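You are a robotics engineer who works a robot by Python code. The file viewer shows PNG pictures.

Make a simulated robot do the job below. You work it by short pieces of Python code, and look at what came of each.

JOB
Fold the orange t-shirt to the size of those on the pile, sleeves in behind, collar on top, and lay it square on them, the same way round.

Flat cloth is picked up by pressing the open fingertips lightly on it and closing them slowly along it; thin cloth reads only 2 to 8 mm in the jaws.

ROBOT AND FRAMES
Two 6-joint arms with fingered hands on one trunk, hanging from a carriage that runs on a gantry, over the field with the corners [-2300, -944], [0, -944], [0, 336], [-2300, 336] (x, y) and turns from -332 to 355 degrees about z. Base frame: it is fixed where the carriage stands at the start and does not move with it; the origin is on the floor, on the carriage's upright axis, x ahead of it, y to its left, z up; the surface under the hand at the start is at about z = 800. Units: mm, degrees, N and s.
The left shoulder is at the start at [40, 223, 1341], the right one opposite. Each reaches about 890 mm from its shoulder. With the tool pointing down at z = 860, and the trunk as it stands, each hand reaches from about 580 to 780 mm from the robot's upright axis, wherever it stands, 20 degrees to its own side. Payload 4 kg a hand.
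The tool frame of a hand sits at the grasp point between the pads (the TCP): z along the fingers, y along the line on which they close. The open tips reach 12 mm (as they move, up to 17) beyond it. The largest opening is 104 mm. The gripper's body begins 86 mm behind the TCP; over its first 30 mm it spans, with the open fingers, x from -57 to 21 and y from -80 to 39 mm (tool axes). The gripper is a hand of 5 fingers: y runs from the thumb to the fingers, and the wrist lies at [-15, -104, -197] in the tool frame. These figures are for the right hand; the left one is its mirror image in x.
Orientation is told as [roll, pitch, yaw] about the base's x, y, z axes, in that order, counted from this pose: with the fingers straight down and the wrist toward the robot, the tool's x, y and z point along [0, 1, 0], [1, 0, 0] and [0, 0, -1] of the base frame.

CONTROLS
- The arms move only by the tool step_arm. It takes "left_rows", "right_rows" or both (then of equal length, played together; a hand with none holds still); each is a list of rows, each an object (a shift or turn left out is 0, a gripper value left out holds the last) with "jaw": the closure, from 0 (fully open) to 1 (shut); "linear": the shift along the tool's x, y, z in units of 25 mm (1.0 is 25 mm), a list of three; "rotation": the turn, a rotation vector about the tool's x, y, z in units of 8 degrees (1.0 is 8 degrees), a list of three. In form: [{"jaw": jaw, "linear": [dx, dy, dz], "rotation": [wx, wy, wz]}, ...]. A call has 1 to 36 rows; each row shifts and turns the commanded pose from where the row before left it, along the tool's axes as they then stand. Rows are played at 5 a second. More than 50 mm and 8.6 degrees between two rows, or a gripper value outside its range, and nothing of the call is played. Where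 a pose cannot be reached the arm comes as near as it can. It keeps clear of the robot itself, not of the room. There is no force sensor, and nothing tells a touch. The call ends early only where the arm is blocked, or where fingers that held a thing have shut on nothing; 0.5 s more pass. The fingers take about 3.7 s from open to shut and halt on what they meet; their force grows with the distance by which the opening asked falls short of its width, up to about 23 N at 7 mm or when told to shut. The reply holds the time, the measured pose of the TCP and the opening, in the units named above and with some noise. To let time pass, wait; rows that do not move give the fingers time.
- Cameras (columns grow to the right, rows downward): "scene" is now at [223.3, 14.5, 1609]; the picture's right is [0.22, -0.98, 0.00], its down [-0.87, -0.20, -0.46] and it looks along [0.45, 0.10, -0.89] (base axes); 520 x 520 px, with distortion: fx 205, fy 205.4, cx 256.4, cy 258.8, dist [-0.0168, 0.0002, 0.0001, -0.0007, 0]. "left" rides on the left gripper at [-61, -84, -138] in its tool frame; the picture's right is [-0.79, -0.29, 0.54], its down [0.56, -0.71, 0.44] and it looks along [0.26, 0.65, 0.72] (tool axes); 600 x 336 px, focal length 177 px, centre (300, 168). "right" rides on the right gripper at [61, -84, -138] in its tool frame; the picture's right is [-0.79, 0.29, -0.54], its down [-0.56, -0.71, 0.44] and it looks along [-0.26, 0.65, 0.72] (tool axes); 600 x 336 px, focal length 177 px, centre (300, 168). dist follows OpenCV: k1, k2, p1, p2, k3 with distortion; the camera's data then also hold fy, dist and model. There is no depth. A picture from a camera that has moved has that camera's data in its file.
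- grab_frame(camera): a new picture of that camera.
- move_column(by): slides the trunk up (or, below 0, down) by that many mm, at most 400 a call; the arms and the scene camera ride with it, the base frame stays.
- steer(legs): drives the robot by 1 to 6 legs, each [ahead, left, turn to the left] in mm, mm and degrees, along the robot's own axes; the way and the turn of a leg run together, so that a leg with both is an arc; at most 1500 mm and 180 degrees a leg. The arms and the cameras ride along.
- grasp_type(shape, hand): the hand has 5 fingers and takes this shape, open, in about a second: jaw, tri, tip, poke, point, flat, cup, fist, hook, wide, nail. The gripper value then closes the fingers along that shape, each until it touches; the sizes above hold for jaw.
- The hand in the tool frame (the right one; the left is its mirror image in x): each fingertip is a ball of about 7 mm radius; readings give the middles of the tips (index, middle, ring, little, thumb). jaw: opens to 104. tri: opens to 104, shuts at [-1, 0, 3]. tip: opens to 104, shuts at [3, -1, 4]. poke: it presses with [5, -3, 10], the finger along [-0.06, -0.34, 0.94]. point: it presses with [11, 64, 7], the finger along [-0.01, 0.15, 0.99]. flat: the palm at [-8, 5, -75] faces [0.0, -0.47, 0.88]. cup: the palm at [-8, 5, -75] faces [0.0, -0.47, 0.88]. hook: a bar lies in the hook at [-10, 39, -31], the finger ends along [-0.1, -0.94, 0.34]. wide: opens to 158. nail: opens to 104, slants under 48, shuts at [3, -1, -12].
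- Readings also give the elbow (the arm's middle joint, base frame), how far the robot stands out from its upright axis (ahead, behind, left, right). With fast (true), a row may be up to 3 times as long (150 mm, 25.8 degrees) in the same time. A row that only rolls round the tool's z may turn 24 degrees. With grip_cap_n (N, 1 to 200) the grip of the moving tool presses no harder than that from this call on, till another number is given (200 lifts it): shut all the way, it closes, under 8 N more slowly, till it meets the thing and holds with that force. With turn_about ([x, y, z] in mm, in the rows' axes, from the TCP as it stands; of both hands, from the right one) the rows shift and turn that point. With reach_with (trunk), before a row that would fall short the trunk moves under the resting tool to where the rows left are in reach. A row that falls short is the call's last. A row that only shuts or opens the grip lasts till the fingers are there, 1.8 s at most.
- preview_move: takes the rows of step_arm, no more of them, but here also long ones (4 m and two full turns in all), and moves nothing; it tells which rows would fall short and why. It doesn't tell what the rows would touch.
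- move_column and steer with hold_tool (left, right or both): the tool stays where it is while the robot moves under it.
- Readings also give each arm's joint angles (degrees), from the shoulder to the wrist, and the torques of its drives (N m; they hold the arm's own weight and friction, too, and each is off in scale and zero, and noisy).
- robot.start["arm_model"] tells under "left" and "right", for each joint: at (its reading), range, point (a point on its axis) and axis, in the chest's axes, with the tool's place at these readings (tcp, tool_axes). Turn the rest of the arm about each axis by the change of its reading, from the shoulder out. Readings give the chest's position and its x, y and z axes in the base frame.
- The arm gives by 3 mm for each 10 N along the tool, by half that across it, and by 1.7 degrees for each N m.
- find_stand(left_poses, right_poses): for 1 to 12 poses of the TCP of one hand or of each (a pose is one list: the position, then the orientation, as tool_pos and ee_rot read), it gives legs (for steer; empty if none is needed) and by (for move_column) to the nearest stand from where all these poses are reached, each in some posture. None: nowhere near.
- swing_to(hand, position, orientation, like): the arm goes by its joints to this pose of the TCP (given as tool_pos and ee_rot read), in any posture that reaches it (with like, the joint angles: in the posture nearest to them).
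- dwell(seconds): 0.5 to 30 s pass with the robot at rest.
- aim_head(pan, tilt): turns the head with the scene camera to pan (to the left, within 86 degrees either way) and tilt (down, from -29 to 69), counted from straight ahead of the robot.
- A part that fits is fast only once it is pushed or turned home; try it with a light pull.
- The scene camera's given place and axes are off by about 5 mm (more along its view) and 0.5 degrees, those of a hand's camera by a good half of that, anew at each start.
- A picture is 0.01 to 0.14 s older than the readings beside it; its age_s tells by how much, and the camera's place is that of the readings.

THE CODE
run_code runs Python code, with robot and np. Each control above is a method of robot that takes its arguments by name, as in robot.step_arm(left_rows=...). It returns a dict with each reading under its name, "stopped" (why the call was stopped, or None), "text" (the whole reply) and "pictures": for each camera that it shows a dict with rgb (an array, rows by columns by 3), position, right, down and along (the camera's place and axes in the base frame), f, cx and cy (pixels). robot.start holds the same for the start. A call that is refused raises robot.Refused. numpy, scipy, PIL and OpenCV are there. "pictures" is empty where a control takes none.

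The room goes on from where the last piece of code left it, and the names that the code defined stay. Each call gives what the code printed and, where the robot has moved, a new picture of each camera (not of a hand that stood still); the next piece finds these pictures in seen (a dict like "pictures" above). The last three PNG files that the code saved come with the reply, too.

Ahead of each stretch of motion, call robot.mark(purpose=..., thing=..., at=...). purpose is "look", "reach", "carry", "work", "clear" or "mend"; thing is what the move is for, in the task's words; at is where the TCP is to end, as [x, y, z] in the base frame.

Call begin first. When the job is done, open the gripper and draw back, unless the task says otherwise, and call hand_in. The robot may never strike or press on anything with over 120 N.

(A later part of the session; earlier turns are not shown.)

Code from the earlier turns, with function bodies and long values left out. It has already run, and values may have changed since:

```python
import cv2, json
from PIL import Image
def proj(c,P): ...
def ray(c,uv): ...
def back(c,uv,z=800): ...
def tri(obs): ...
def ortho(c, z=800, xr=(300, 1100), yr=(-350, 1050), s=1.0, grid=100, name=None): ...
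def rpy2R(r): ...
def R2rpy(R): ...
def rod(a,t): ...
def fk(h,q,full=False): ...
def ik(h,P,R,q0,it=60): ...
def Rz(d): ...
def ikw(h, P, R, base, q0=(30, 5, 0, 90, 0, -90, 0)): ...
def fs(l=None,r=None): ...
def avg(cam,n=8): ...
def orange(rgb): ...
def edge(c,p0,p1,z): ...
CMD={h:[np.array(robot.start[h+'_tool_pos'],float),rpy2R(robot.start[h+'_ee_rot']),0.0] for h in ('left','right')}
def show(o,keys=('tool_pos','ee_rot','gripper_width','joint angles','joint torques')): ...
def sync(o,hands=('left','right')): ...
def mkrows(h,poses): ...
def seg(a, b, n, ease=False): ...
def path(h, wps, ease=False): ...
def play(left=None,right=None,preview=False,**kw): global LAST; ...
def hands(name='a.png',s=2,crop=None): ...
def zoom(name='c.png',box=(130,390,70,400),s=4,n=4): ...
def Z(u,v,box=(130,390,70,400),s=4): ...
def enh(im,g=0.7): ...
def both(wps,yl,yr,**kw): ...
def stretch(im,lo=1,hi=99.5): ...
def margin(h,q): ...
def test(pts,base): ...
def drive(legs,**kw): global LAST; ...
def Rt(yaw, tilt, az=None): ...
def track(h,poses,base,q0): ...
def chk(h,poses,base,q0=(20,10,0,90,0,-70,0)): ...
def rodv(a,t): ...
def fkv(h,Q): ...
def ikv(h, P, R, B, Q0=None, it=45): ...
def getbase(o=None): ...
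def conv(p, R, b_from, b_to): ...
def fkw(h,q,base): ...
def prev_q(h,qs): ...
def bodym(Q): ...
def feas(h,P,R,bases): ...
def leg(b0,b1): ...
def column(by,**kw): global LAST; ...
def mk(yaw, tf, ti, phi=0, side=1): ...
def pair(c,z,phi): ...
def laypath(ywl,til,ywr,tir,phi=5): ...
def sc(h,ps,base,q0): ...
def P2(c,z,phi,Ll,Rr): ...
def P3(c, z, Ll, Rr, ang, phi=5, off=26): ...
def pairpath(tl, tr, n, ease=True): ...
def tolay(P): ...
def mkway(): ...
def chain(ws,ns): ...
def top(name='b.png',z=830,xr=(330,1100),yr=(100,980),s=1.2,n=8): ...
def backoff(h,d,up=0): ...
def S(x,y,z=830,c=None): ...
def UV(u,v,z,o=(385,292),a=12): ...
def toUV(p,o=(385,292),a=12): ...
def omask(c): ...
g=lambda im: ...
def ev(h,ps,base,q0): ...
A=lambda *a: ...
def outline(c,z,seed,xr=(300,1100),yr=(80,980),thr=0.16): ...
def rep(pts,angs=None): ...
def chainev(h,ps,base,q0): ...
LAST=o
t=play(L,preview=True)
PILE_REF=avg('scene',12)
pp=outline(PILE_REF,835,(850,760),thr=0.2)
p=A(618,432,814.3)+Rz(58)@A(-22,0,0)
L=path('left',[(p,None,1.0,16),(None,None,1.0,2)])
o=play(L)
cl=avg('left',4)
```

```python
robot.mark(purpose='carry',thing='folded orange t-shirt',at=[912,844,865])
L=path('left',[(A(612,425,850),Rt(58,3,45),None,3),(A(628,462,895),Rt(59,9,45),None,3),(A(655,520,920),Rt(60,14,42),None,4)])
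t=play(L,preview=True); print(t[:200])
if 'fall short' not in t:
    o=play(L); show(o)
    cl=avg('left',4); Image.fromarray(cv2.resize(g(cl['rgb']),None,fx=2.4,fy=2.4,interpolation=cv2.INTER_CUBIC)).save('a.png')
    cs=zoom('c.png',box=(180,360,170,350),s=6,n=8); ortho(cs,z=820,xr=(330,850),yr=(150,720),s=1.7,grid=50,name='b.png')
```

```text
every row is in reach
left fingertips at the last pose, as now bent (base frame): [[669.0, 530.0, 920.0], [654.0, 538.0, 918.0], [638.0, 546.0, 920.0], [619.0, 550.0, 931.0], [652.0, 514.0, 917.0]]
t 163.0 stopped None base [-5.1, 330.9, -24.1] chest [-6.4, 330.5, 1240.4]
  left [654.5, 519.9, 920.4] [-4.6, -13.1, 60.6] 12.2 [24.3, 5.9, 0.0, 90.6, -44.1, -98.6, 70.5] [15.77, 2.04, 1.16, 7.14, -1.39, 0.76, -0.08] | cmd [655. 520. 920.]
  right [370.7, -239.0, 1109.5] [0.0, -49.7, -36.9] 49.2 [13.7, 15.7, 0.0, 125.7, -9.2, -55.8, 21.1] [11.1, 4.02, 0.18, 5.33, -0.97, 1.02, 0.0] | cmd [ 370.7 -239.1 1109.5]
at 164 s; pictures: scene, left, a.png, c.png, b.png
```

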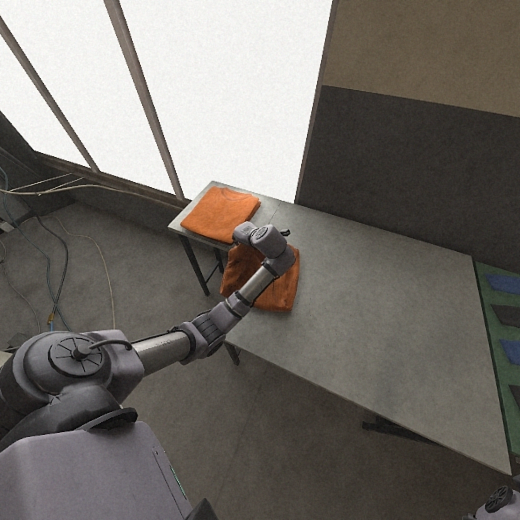

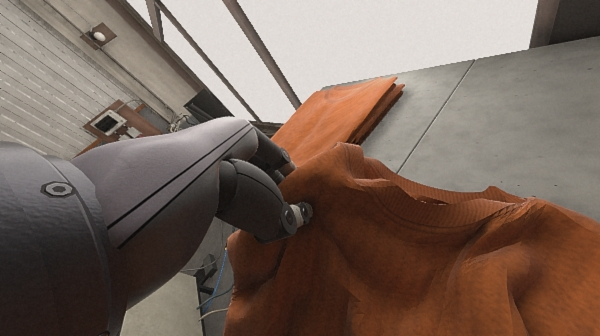

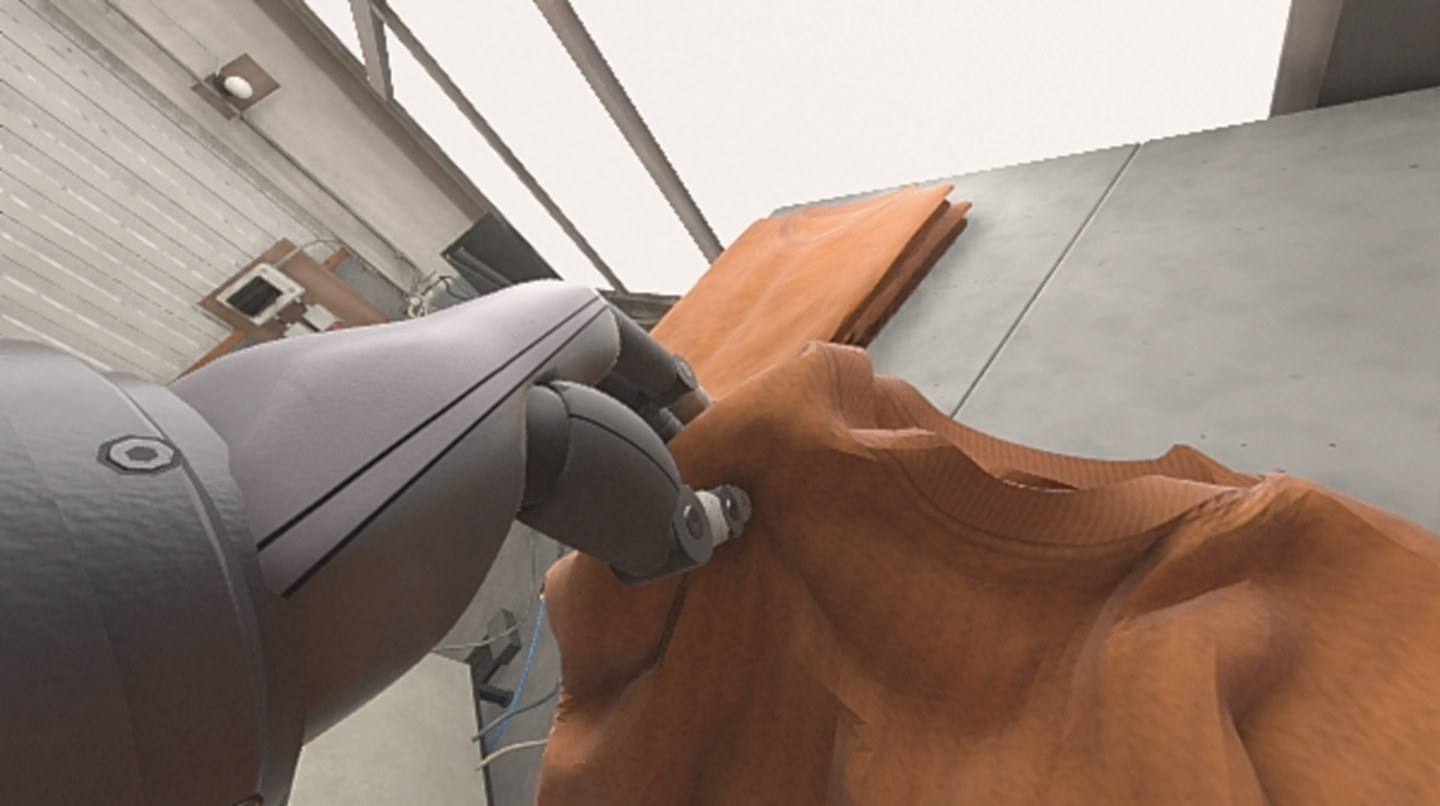

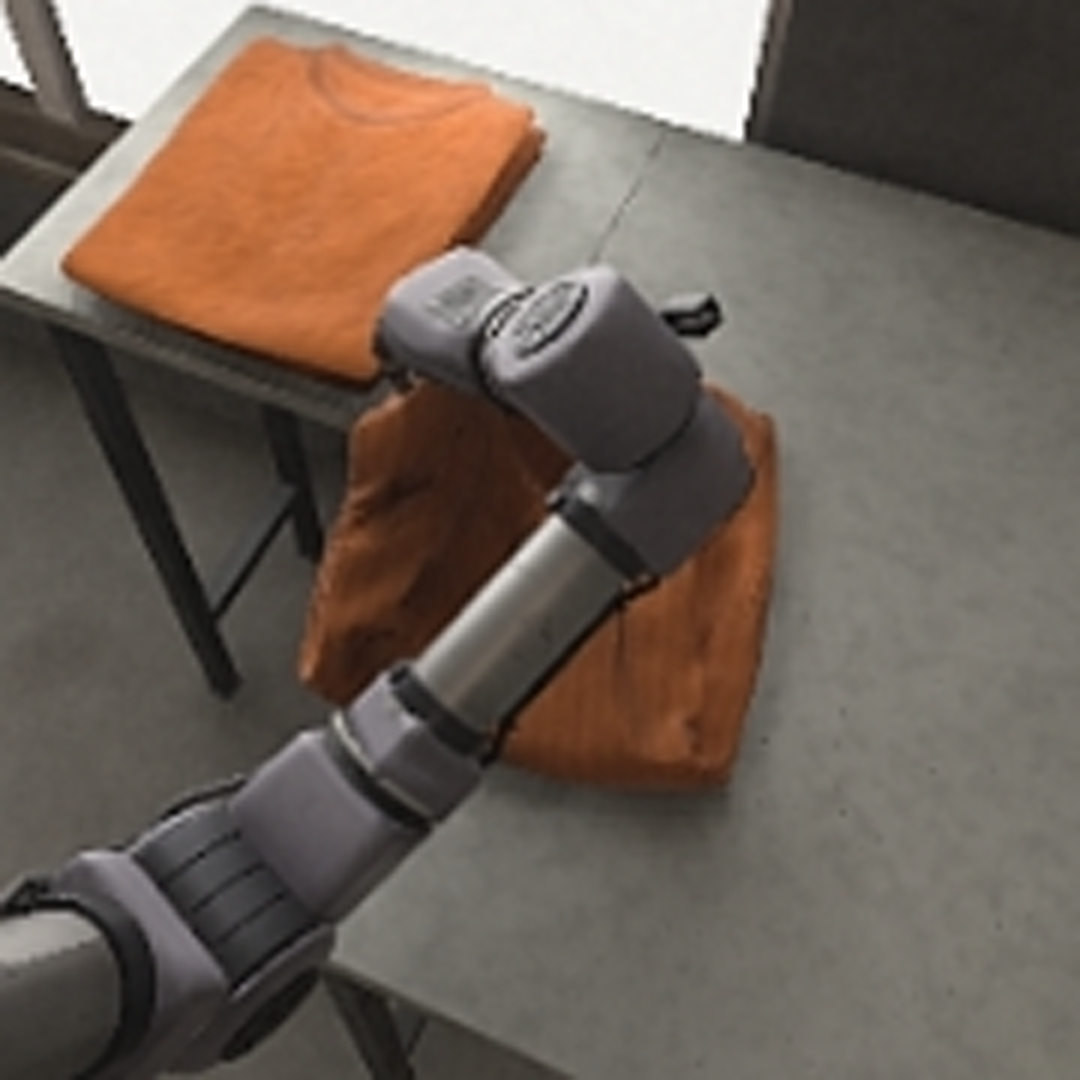

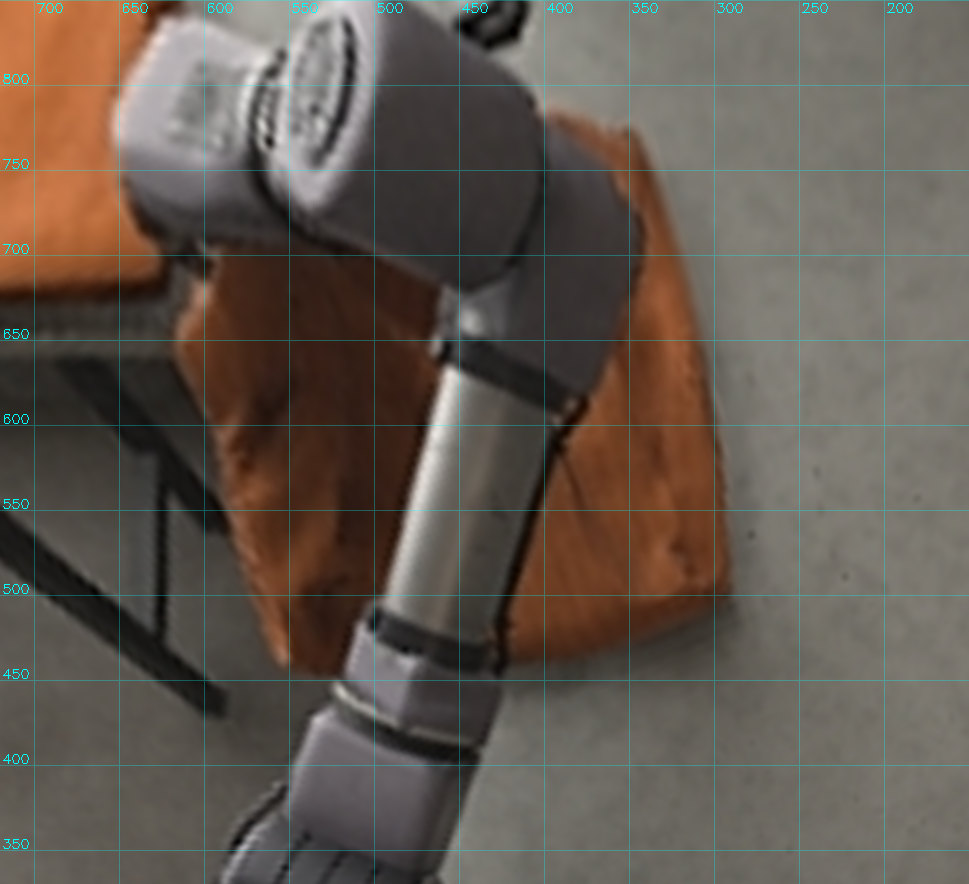

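```python
L=path('left',[(A(690,565,945),Rt(59,17,42),None,4),(A(765,662,955),Rt(57,22,40),None,7)])
t=play(L,preview=True); print(t[:200])
def look(box=(150,340,150,340),z=835):
    global cl,cs
    cl=avg('left',4); Image.fromarray(cv2.resize(g(cl['rgb']),None,fx=2.2,fy=2.2,interpolation=cv2.INTER_CUBIC)).save('a.png')
    cs=zoom('c.png',box=box,s=6,n=8); ortho(cs,z=z,xr=(480,1080),yr=(330,980),s=1.6,grid=50,name='b.png')
if 'fall short' not in t:
    o=play(L); show(o); look(z=822)
```

```text
every row is in reach
left fingertips at the last pose, as now bent (base frame): [[779.0, 671.0, 957.0], [764.0, 680.0, 955.0], [749.0, 688.0, 956.0], [729.0, 692.0, 965.0], [761.0, 657.0, 951.0]]
t 166.3 stopped None base [-5.1, 330.9, -24.1] chest [-6.5, 330.6, 1240.4]
  left [764.7, 662.4, 955.2] [-6.7, -20.9, 58.3] 12.2 [31.1, 25.9, 0.0, 73.8, -30.4, -81.6, 72.2] [16.26, 8.33, 0.62, 7.85, -1.51, 0.84, -0.04] | cmd [765. 662. 955.]
  right [370.6, -238.9, 1109.3] [0.0, -49.7, -36.9] 49.2 [13.7, 15.7, 0.0, 125.7, -9.2, -55.8, 21.1] [11.02, 4.07, 0.16, 5.4, -0.97, 0.99, 0.01] | cmd [ 370.7 -239.1 1109.5]
at 167 s; pictures: scene, left, a.png, c.png, b.png
```

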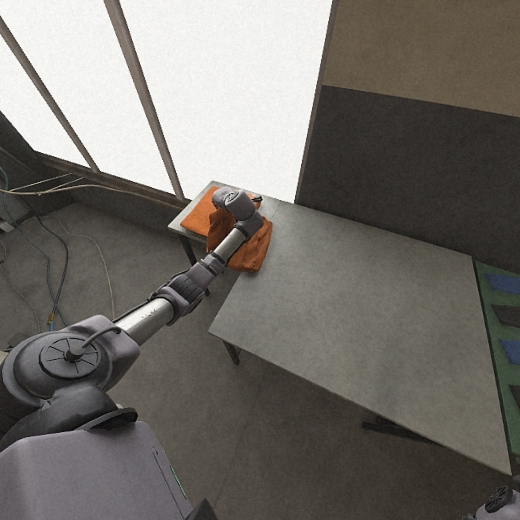

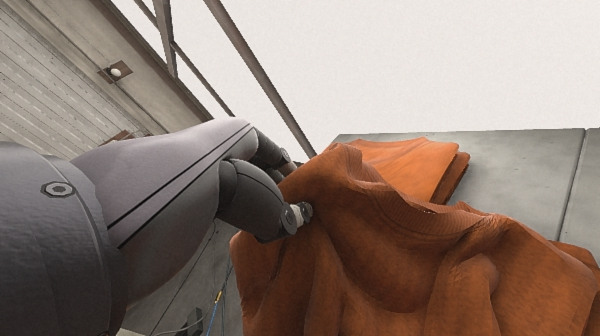

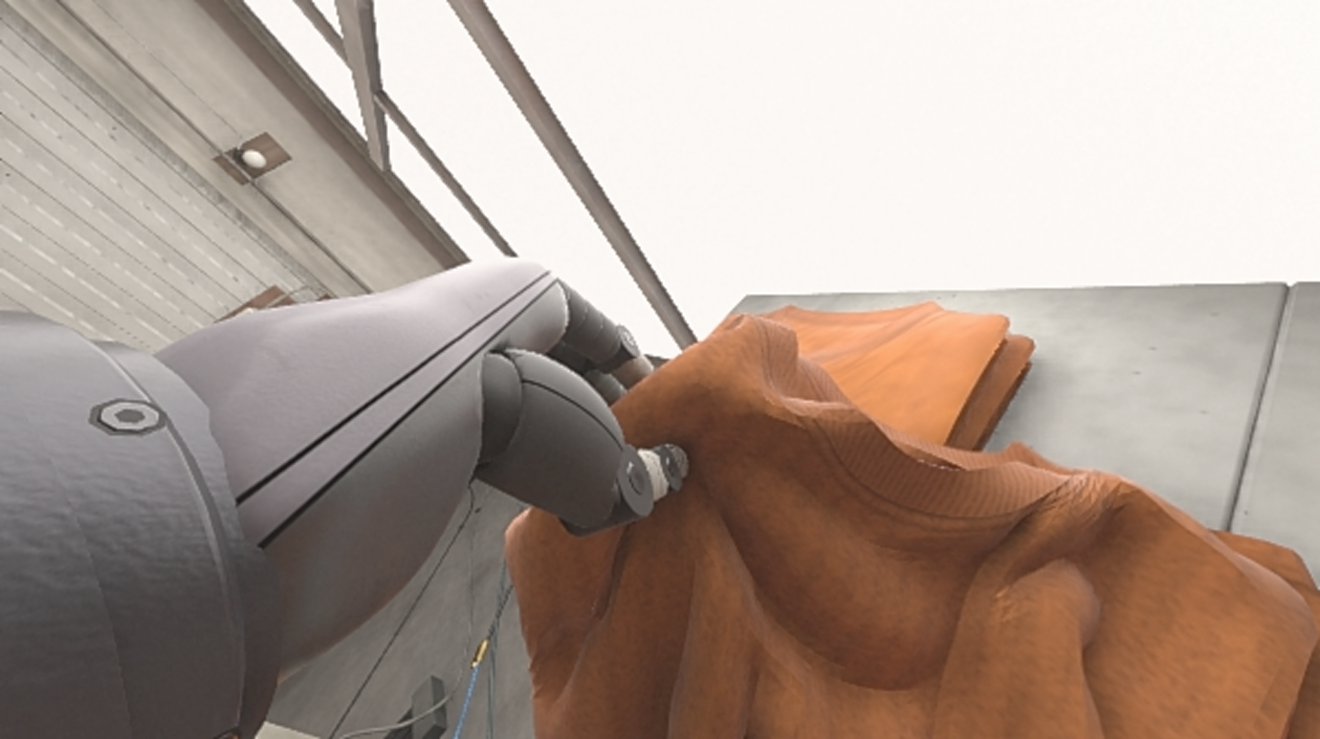

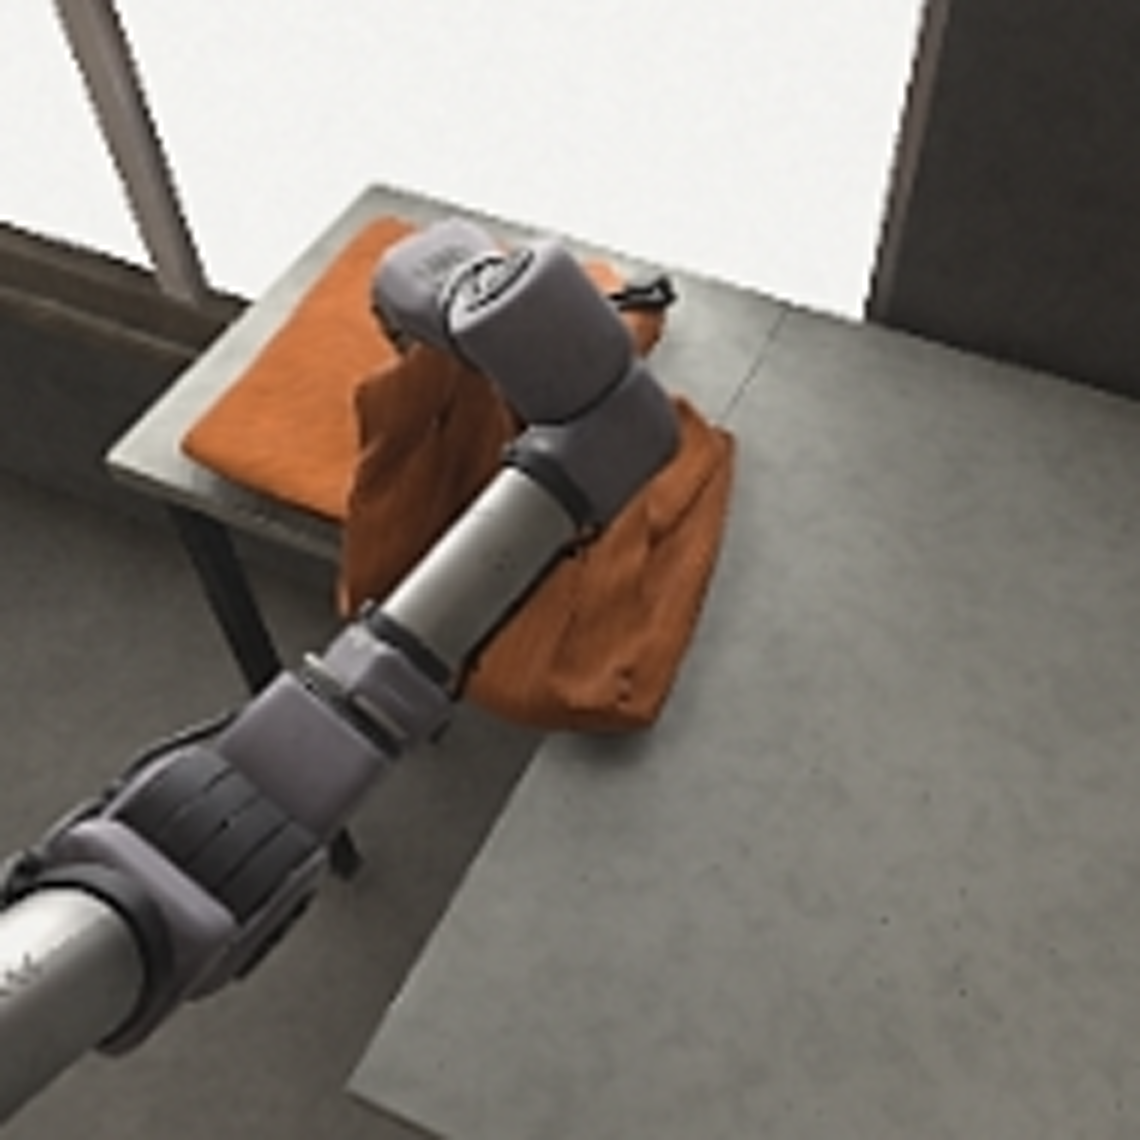

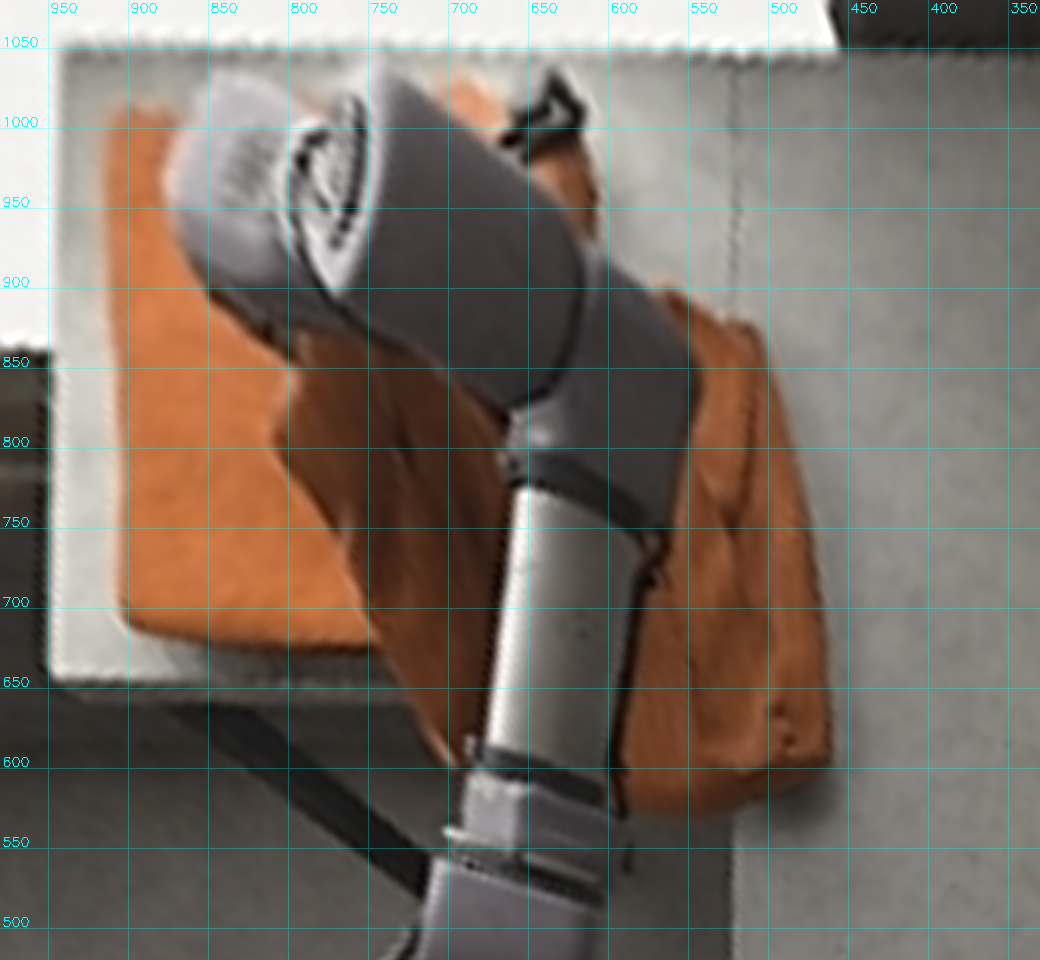

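```python
L=path('left',[(A(812,762,955),Rt(55,26,38),None,7)])
t=play(L,preview=True); print(t[:200])
if 'fall short' not in t:
    o=play(L); show(o); look(box=(160,310,150,300),z=828)
```

```text
every row is in reach
left fingertips at the last pose, as now bent (base frame): [[826.0, 770.0, 959.0], [812.0, 780.0, 956.0], [797.0, 788.0, 956.0], [777.0, 793.0, 964.0], [808.0, 757.0, 951.0]]
t 171.5 stopped None base [-5.1, 330.9, -24.1] chest [-6.7, 330.4, 1240.4]
  left [811.1, 761.2, 954.9] [-8.4, -24.9, 57.0] 11.6 [34.6, 34.9, 0.0, 57.6, -26.5, -63.9, 74.7] [16.86, 12.45, 0.91, 7.98, -1.42, 0.81, -0.06] | cmd [812. 762. 955.]
  right [370.3, -239.2, 1109.4] [0.0, -49.7, -36.9] 49.2 [13.7, 15.7, 0.0, 125.7, -9.2, -55.8, 21.1] [10.9, 4.33, 0.2, 5.5, -0.9, 1.03, 0.06] | cmd [ 370.7 -239.1 1109.5]
at 172 s; pictures: scene, left, a.png, c.png, b.png
```

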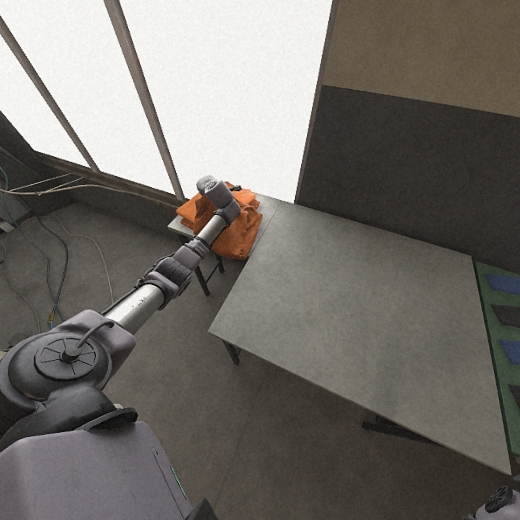

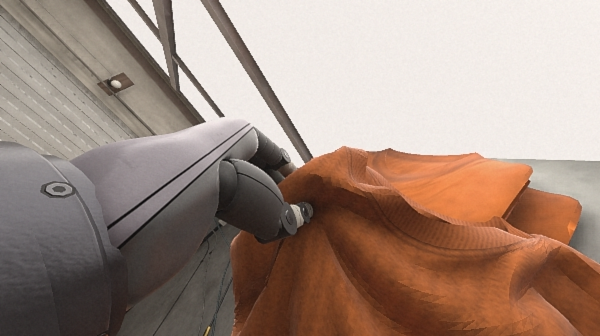

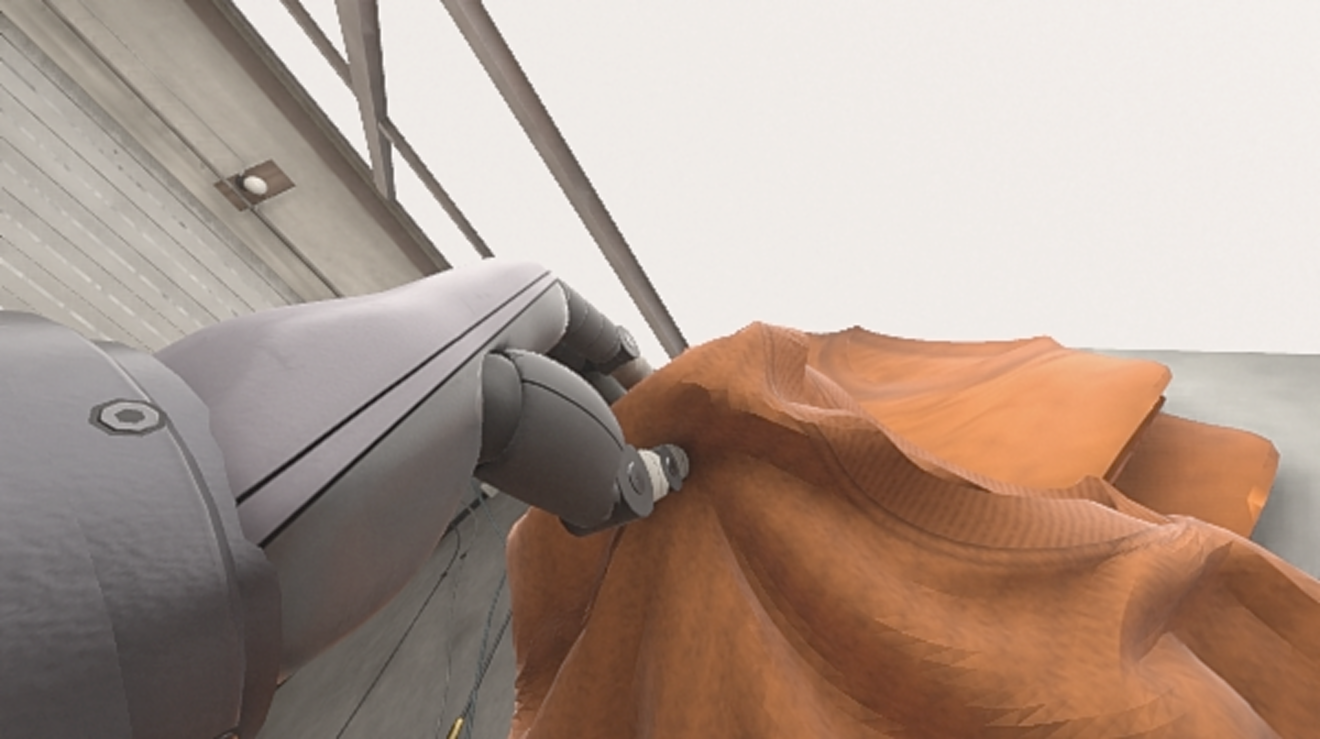

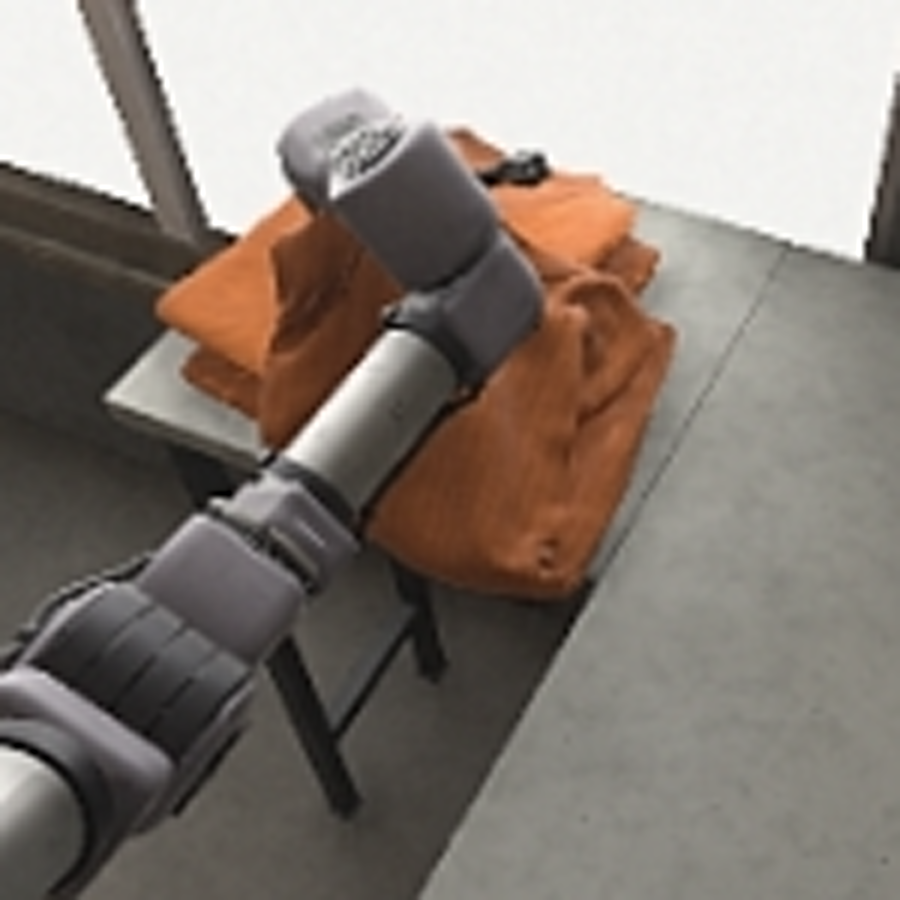

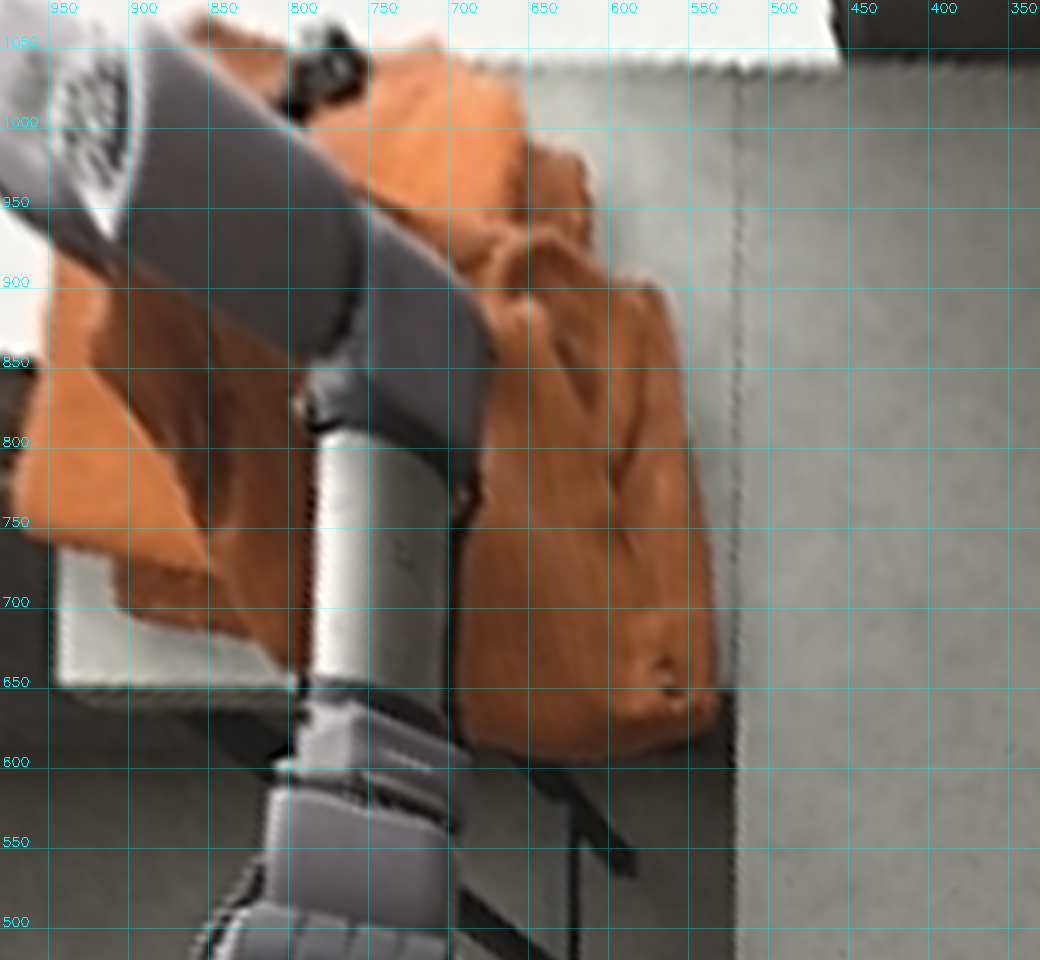

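```python
cs=avg('scene',16); cl=avg('left',6)
box=(165,275,160,285)
def crop(c,box,s): return cv2.resize(g(c['rgb'][box[0]:box[1],box[2]:box[3]]),None,fx=s,fy=s,interpolation=cv2.INTER_CUBIC)
Image.fromarray(np.hstack([crop(PILE_REF,box,7),crop(cs,box,7)])).save('c.png')
Image.fromarray(crop(cl,(120,300,330,600),5)).save('a.png')
for nm,uv in dict(peakR=(477,153),peakL=(389,148),topC=(531,168),lowC=(580,204),lowC2=(573,200),edge=(503,218)).items():
    print(nm,[back(cl,uv,z).round(0) for z in (817,835,845)])
print(cl['position'],cs['position'])
for nm,uv in dict(peakR=(250,189.5),peakL=(226,181.5),topC=(256,194.5),lowC=(259.5,202),topB=(176,211),lowB=(180.5,222)).items():
    print(nm,[back(cs,uv,z).round(0) for z in (817,835,845)])
print(tri([(cl,(477,153)),(cs,(250,189.5))]),tri([(cl,(389,148)),(cs,(226,181.5))]),tri([(cl,(531,168)),(cs,(256,194.5))]))
```

```text
peakR [array([1073.,  710.,  817.]), array([1050.,  703.,  835.]), array([1037.,  700.,  845.])]
peakL [array([1088.,  861.,  817.]), array([1063.,  842.,  835.]), array([1050.,  832.,  845.])]
topC [array([1045.,  655.,  817.]), array([1023.,  652.,  835.]), array([1012.,  651.,  845.])]
lowC [array([995., 619., 817.]), array([978., 620., 835.]), array([968., 620., 845.])]
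lowC2 [array([999., 623., 817.]), array([981., 623., 835.]), array([972., 623., 845.])]
edge [array([957., 663., 817.]), array([943., 660., 835.]), array([935., 658., 845.])]
[ 770.5  624.  1050.7] [ 207.1  294.6 1518. ]
peakR [array([1066.,  709.,  817.]), array([1044.,  698.,  835.]), array([1031.,  692.,  845.])]
peakL [array([1077.,  864.,  817.]), array([1055.,  850.,  835.]), array([1043.,  842.,  845.])]
topC [array([1040.,  662.,  817.]), array([1018.,  652.,  835.]), array([1006.,  647.,  845.])]
lowC [array([991., 621., 817.]), array([971., 612., 835.]), array([960., 608., 845.])]
topB [array([762., 977., 817.]), array([747., 959., 835.]), array([740., 949., 845.])]
lowB [array([707., 910., 817.]), array([694., 894., 835.]), array([687., 885., 845.])]
(array([1059.4,  705.8,  825. ]), [array([0.2, 1.5]), array([ 0. , -0.4])]) (array([1112.2,  883.3,  794.1]), [array([-1.1,  1.6]), array([ 0.5, -0.6])]) (array([1018.2,  651.7,  837.3]), [array([-0.3,  1.5]), array([ 0.1, -0.3])])
at 172 s; pictures: c.png, a.png
```

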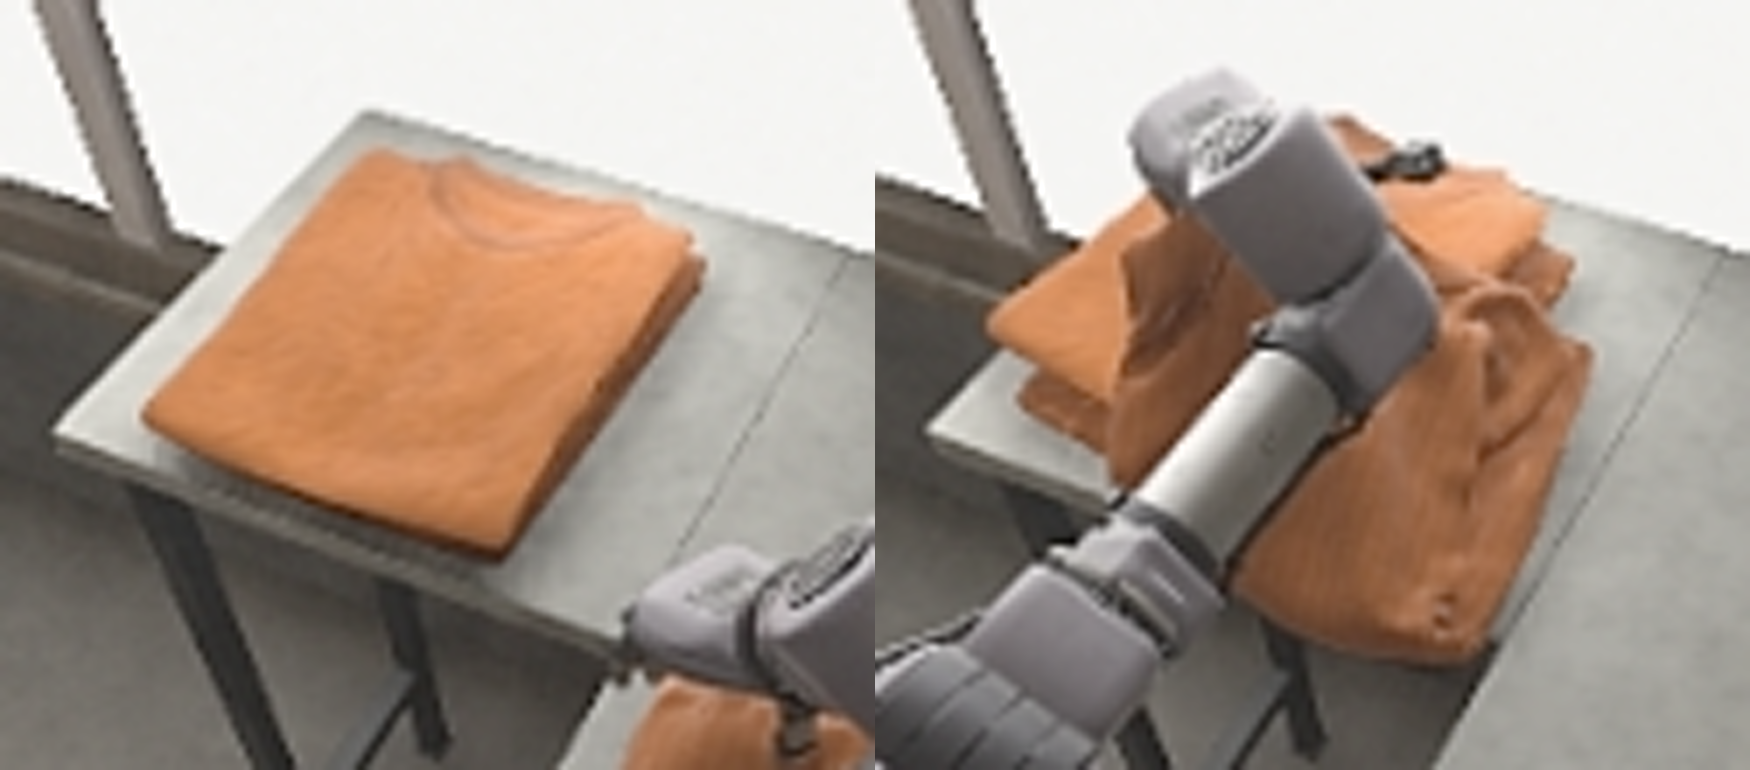

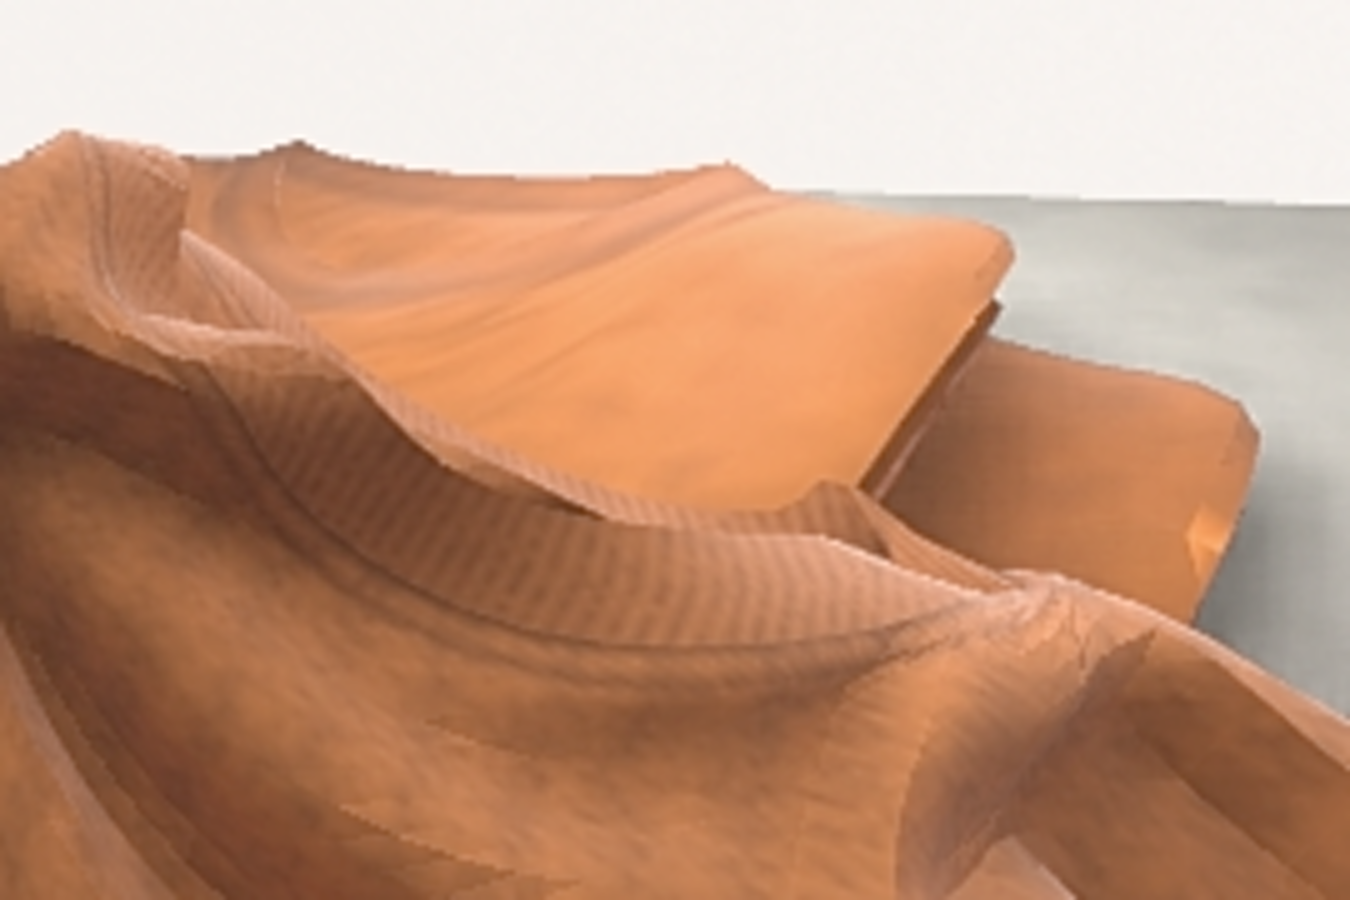

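```python
def dense(wps,n=4):
    out=[]
    for a,b in zip(wps[:-1],wps[1:]):
        out+=[(p,r) for p,r,_ in seg((a[0],a[1],0),(b[0],b[1],0),n)]
    return out
q=LAST['left_joint angles']; b0=getbase()
W1=[(CMD['left'][0],CMD['left'][1]),(A(795,741,1005),Rt(53,35,42)),(A(775,716,1045),Rt(51,44,45)),(A(810,830,1080),Rt(50,45,45))]
m,Q,E=chainev('left',dense(W1,2),b0,q); print(m.round(0),Q[-1].round(0),Q[3].round(0))
W2=[(A(810,830,1080),Rt(50,45,45)),(A(875,850,1000),Rt(45,43,38)),(A(920,862,930),Rt(42,41,33)),(A(940,870,868),Rt(41,41,30))]
for hd in (-30,-34,-38,-42,-46):
    for cz in (1080,1020,980):
        qq=Q[-1]; ok=[]
        for t in np.linspace(0.1,1,10):
            bb=(b0[0]*(1-t),b0[1]+(335-b0[1])*t,b0[2]+(hd-b0[2])*t,b0[3])
            mm,QQ,_=ev('left',[W2[0]],bb,qq); qq=QQ[0]; ok.append(mm[0])
        for t in np.linspace(0.2,1,5):
            bb=(0,335,hd,b0[3]+(cz-b0[3])*t)
            mm,QQ,_=ev('left',[W2[0]],bb,qq); qq=QQ[0]; ok.append(mm[0])
        m2,Q2,E2=chainev('left',dense(W2,3),(0,335,hd,cz),qq)
        print(hd,cz,round(min(ok)),qq.round(0),m2.round(0),Q2[-1].round(0),E2[:,2].min().round())
```

```text
[49. 47. 45. 44. 50. 57.] [ 30.  45.   0.  65. -34. -58.  74.] [ 26.  33.   0.  79. -43. -71.  73.]
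-30 1080 43 [ 34.  62.   0.  77. -15. -72.  61.] [   49.    56.    53.    45.    35.    18.   -52.  -114. -1063.] [ 170.   58.    0.    2. -164.  -92.  172.] 951.0
-30 1020 42 [ 50.  57.   0.  73. -19. -72.  48.] [  48.   55.   52.   45.   37.   24.   13.  -49. -120.] [  83.   54.    0.    2. -115.  -11.  131.] 917.0
-30 980 42 [ 61.  54.   0.  69. -23. -72.  40.] [  48.   54.   50.   44.   36.   24.   15.  -58. -100.] [ 87.  53.   0.   2. -98. -12. 112.] 900.0
-34 1080 -44 [ 20.  75.   0.  82.  -4. -77.  73.] [ -10.   55.   38.   26.   13.   -6.  -75. -142. -183.] [-66. 114.   0.  30.  19. -17. 168.] 1027.0
-34 1020 -46 [ 15.  88.   0.  81.   8. -76.  77.] [  46.   50.   45.   36.   25.   13.    4.  -43. -104.] [-66. 115.   0.  31.  30. -17. 150.] 1033.0
-34 980 -41 [  7.  99.   0.  80.  18. -74.  82.] [ 48.  46.  43.  40.  31.  19.  12.   3. -54.] [-66. 116.   0.  32.  37. -18. 137.] 1013.0
-38 1080 -108 [ 23.  73.   0.  85.  -6. -84.  67.] [ -79.  -61.  -29.   56.   46.   34.   24.  -15. -131.] [  68.   64.    0.    2. -126.   -9.  156.] 966.0
-38 1020 -103 [ 23.  84.   0.  83.   4. -82.  67.] [-57. -43. -17.  56.  48.  38.  31.  22. -42.] [ 68.  61.   0.   2. -71. -11. 101.] 927.0
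-38 980 -109 [ 23.  88.   0.  80.   8. -79.  68.] [-26. -15.  57.  53.  47.  32.  23.  13.   1.] [-65. 109.   0.  35.  31. -20. 136.] 929.0
-42 1080 -162 [  6.  86.   0.  91.   8. -94.  81.] [-147. -129. -103.  -70.  -27.   24.    6.  -67. -138.] [-66. 104.   0.  28.  13. -16. 172.] 993.0
-42 1020 -165 [ 43.  71.   0.  81. -11. -88.  48.] [-111. -109.  -89.  -70.  -37.   44.   38.   29.   15.] [ 46.  65.   0.  17. -26. -20.  76.] 928.0
-42 980 -166 [ 47.  74.   0.  78. -10. -84.  45.] [-76. -78. -69. -53. -27.  44.  39.  32.  22.] [ 46.  67.   0.  24. -15. -26.  65.] 903.0
-46 1080 -205 [  16.   77.    0.   88.   -6. -102.   70.] [-199. -187. -127. -131.  -93.  -41.   37.   23.  -81.] [  48.   72.    0.    2. -113.   -4.  163.] 976.0
-46 1020 -205 [ 36.  82.   0.  81.  -1. -91.  51.] [-158. -151. -126. -126.  -89.  -64.  -40.   36.   23.] [ 21.  72.   0.  25.  -9. -23.  83.] 933.0
-46 980 -205 [ 43.  83.   0.  80.  -2. -88.  46.] [-106. -129. -119. -102.  -88.  -59.  -45.   -4.   30.] [ 16.  77.   0.  32.   2. -29.  79.] 913.0
at 172 s; pictures: none, as the robot has not moved
```

```python
robot.mark(purpose='mend',thing='folded orange t-shirt, off the pile that slid',at=[768,708,1045])
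L=path('left',[(A(792,738,1003),Rt(53,35,42),None,4),(A(768,708,1045),Rt(51,44,45),None,4)])
t=play(L,preview=True); print(t[:200])
if 'fall short' not in t:
    o=play(L); show(o); look(box=(150,310,150,310),z=828)
```

```text
every row is in reach
left fingertips at the last pose, as now bent (base frame): [[781.0, 714.0, 1053.0], [767.0, 724.0, 1050.0], [753.0, 733.0, 1052.0], [731.0, 737.0, 1057.0], [765.0, 705.0, 1039.0
t 173.7 stopped None base [-5.1, 330.9, -24.1] chest [-6.6, 330.6, 1240.4]
  left [767.4, 708.0, 1044.1] [-6.2, -43.8, 53.9] 11.6 [25.0, 32.1, 0.0, 80.6, -44.0, -71.9, 73.3] [15.31, 10.57, 0.73, 7.56, -1.35, 0.73, -0.08] | cmd [ 768.  708. 1045.]
  right [370.4, -239.0, 1109.3] [0.0, -49.7, -36.9] 49.2 [13.7, 15.7, 0.0, 125.7, -9.2, -55.8, 21.1] [10.68, 4.61, 0.11, 5.45, -0.9, 1.08, 0.07] | cmd [ 370.7 -239.1 1109.5]
at 174 s; pictures: scene, left, a.png, c.png, b.png
```

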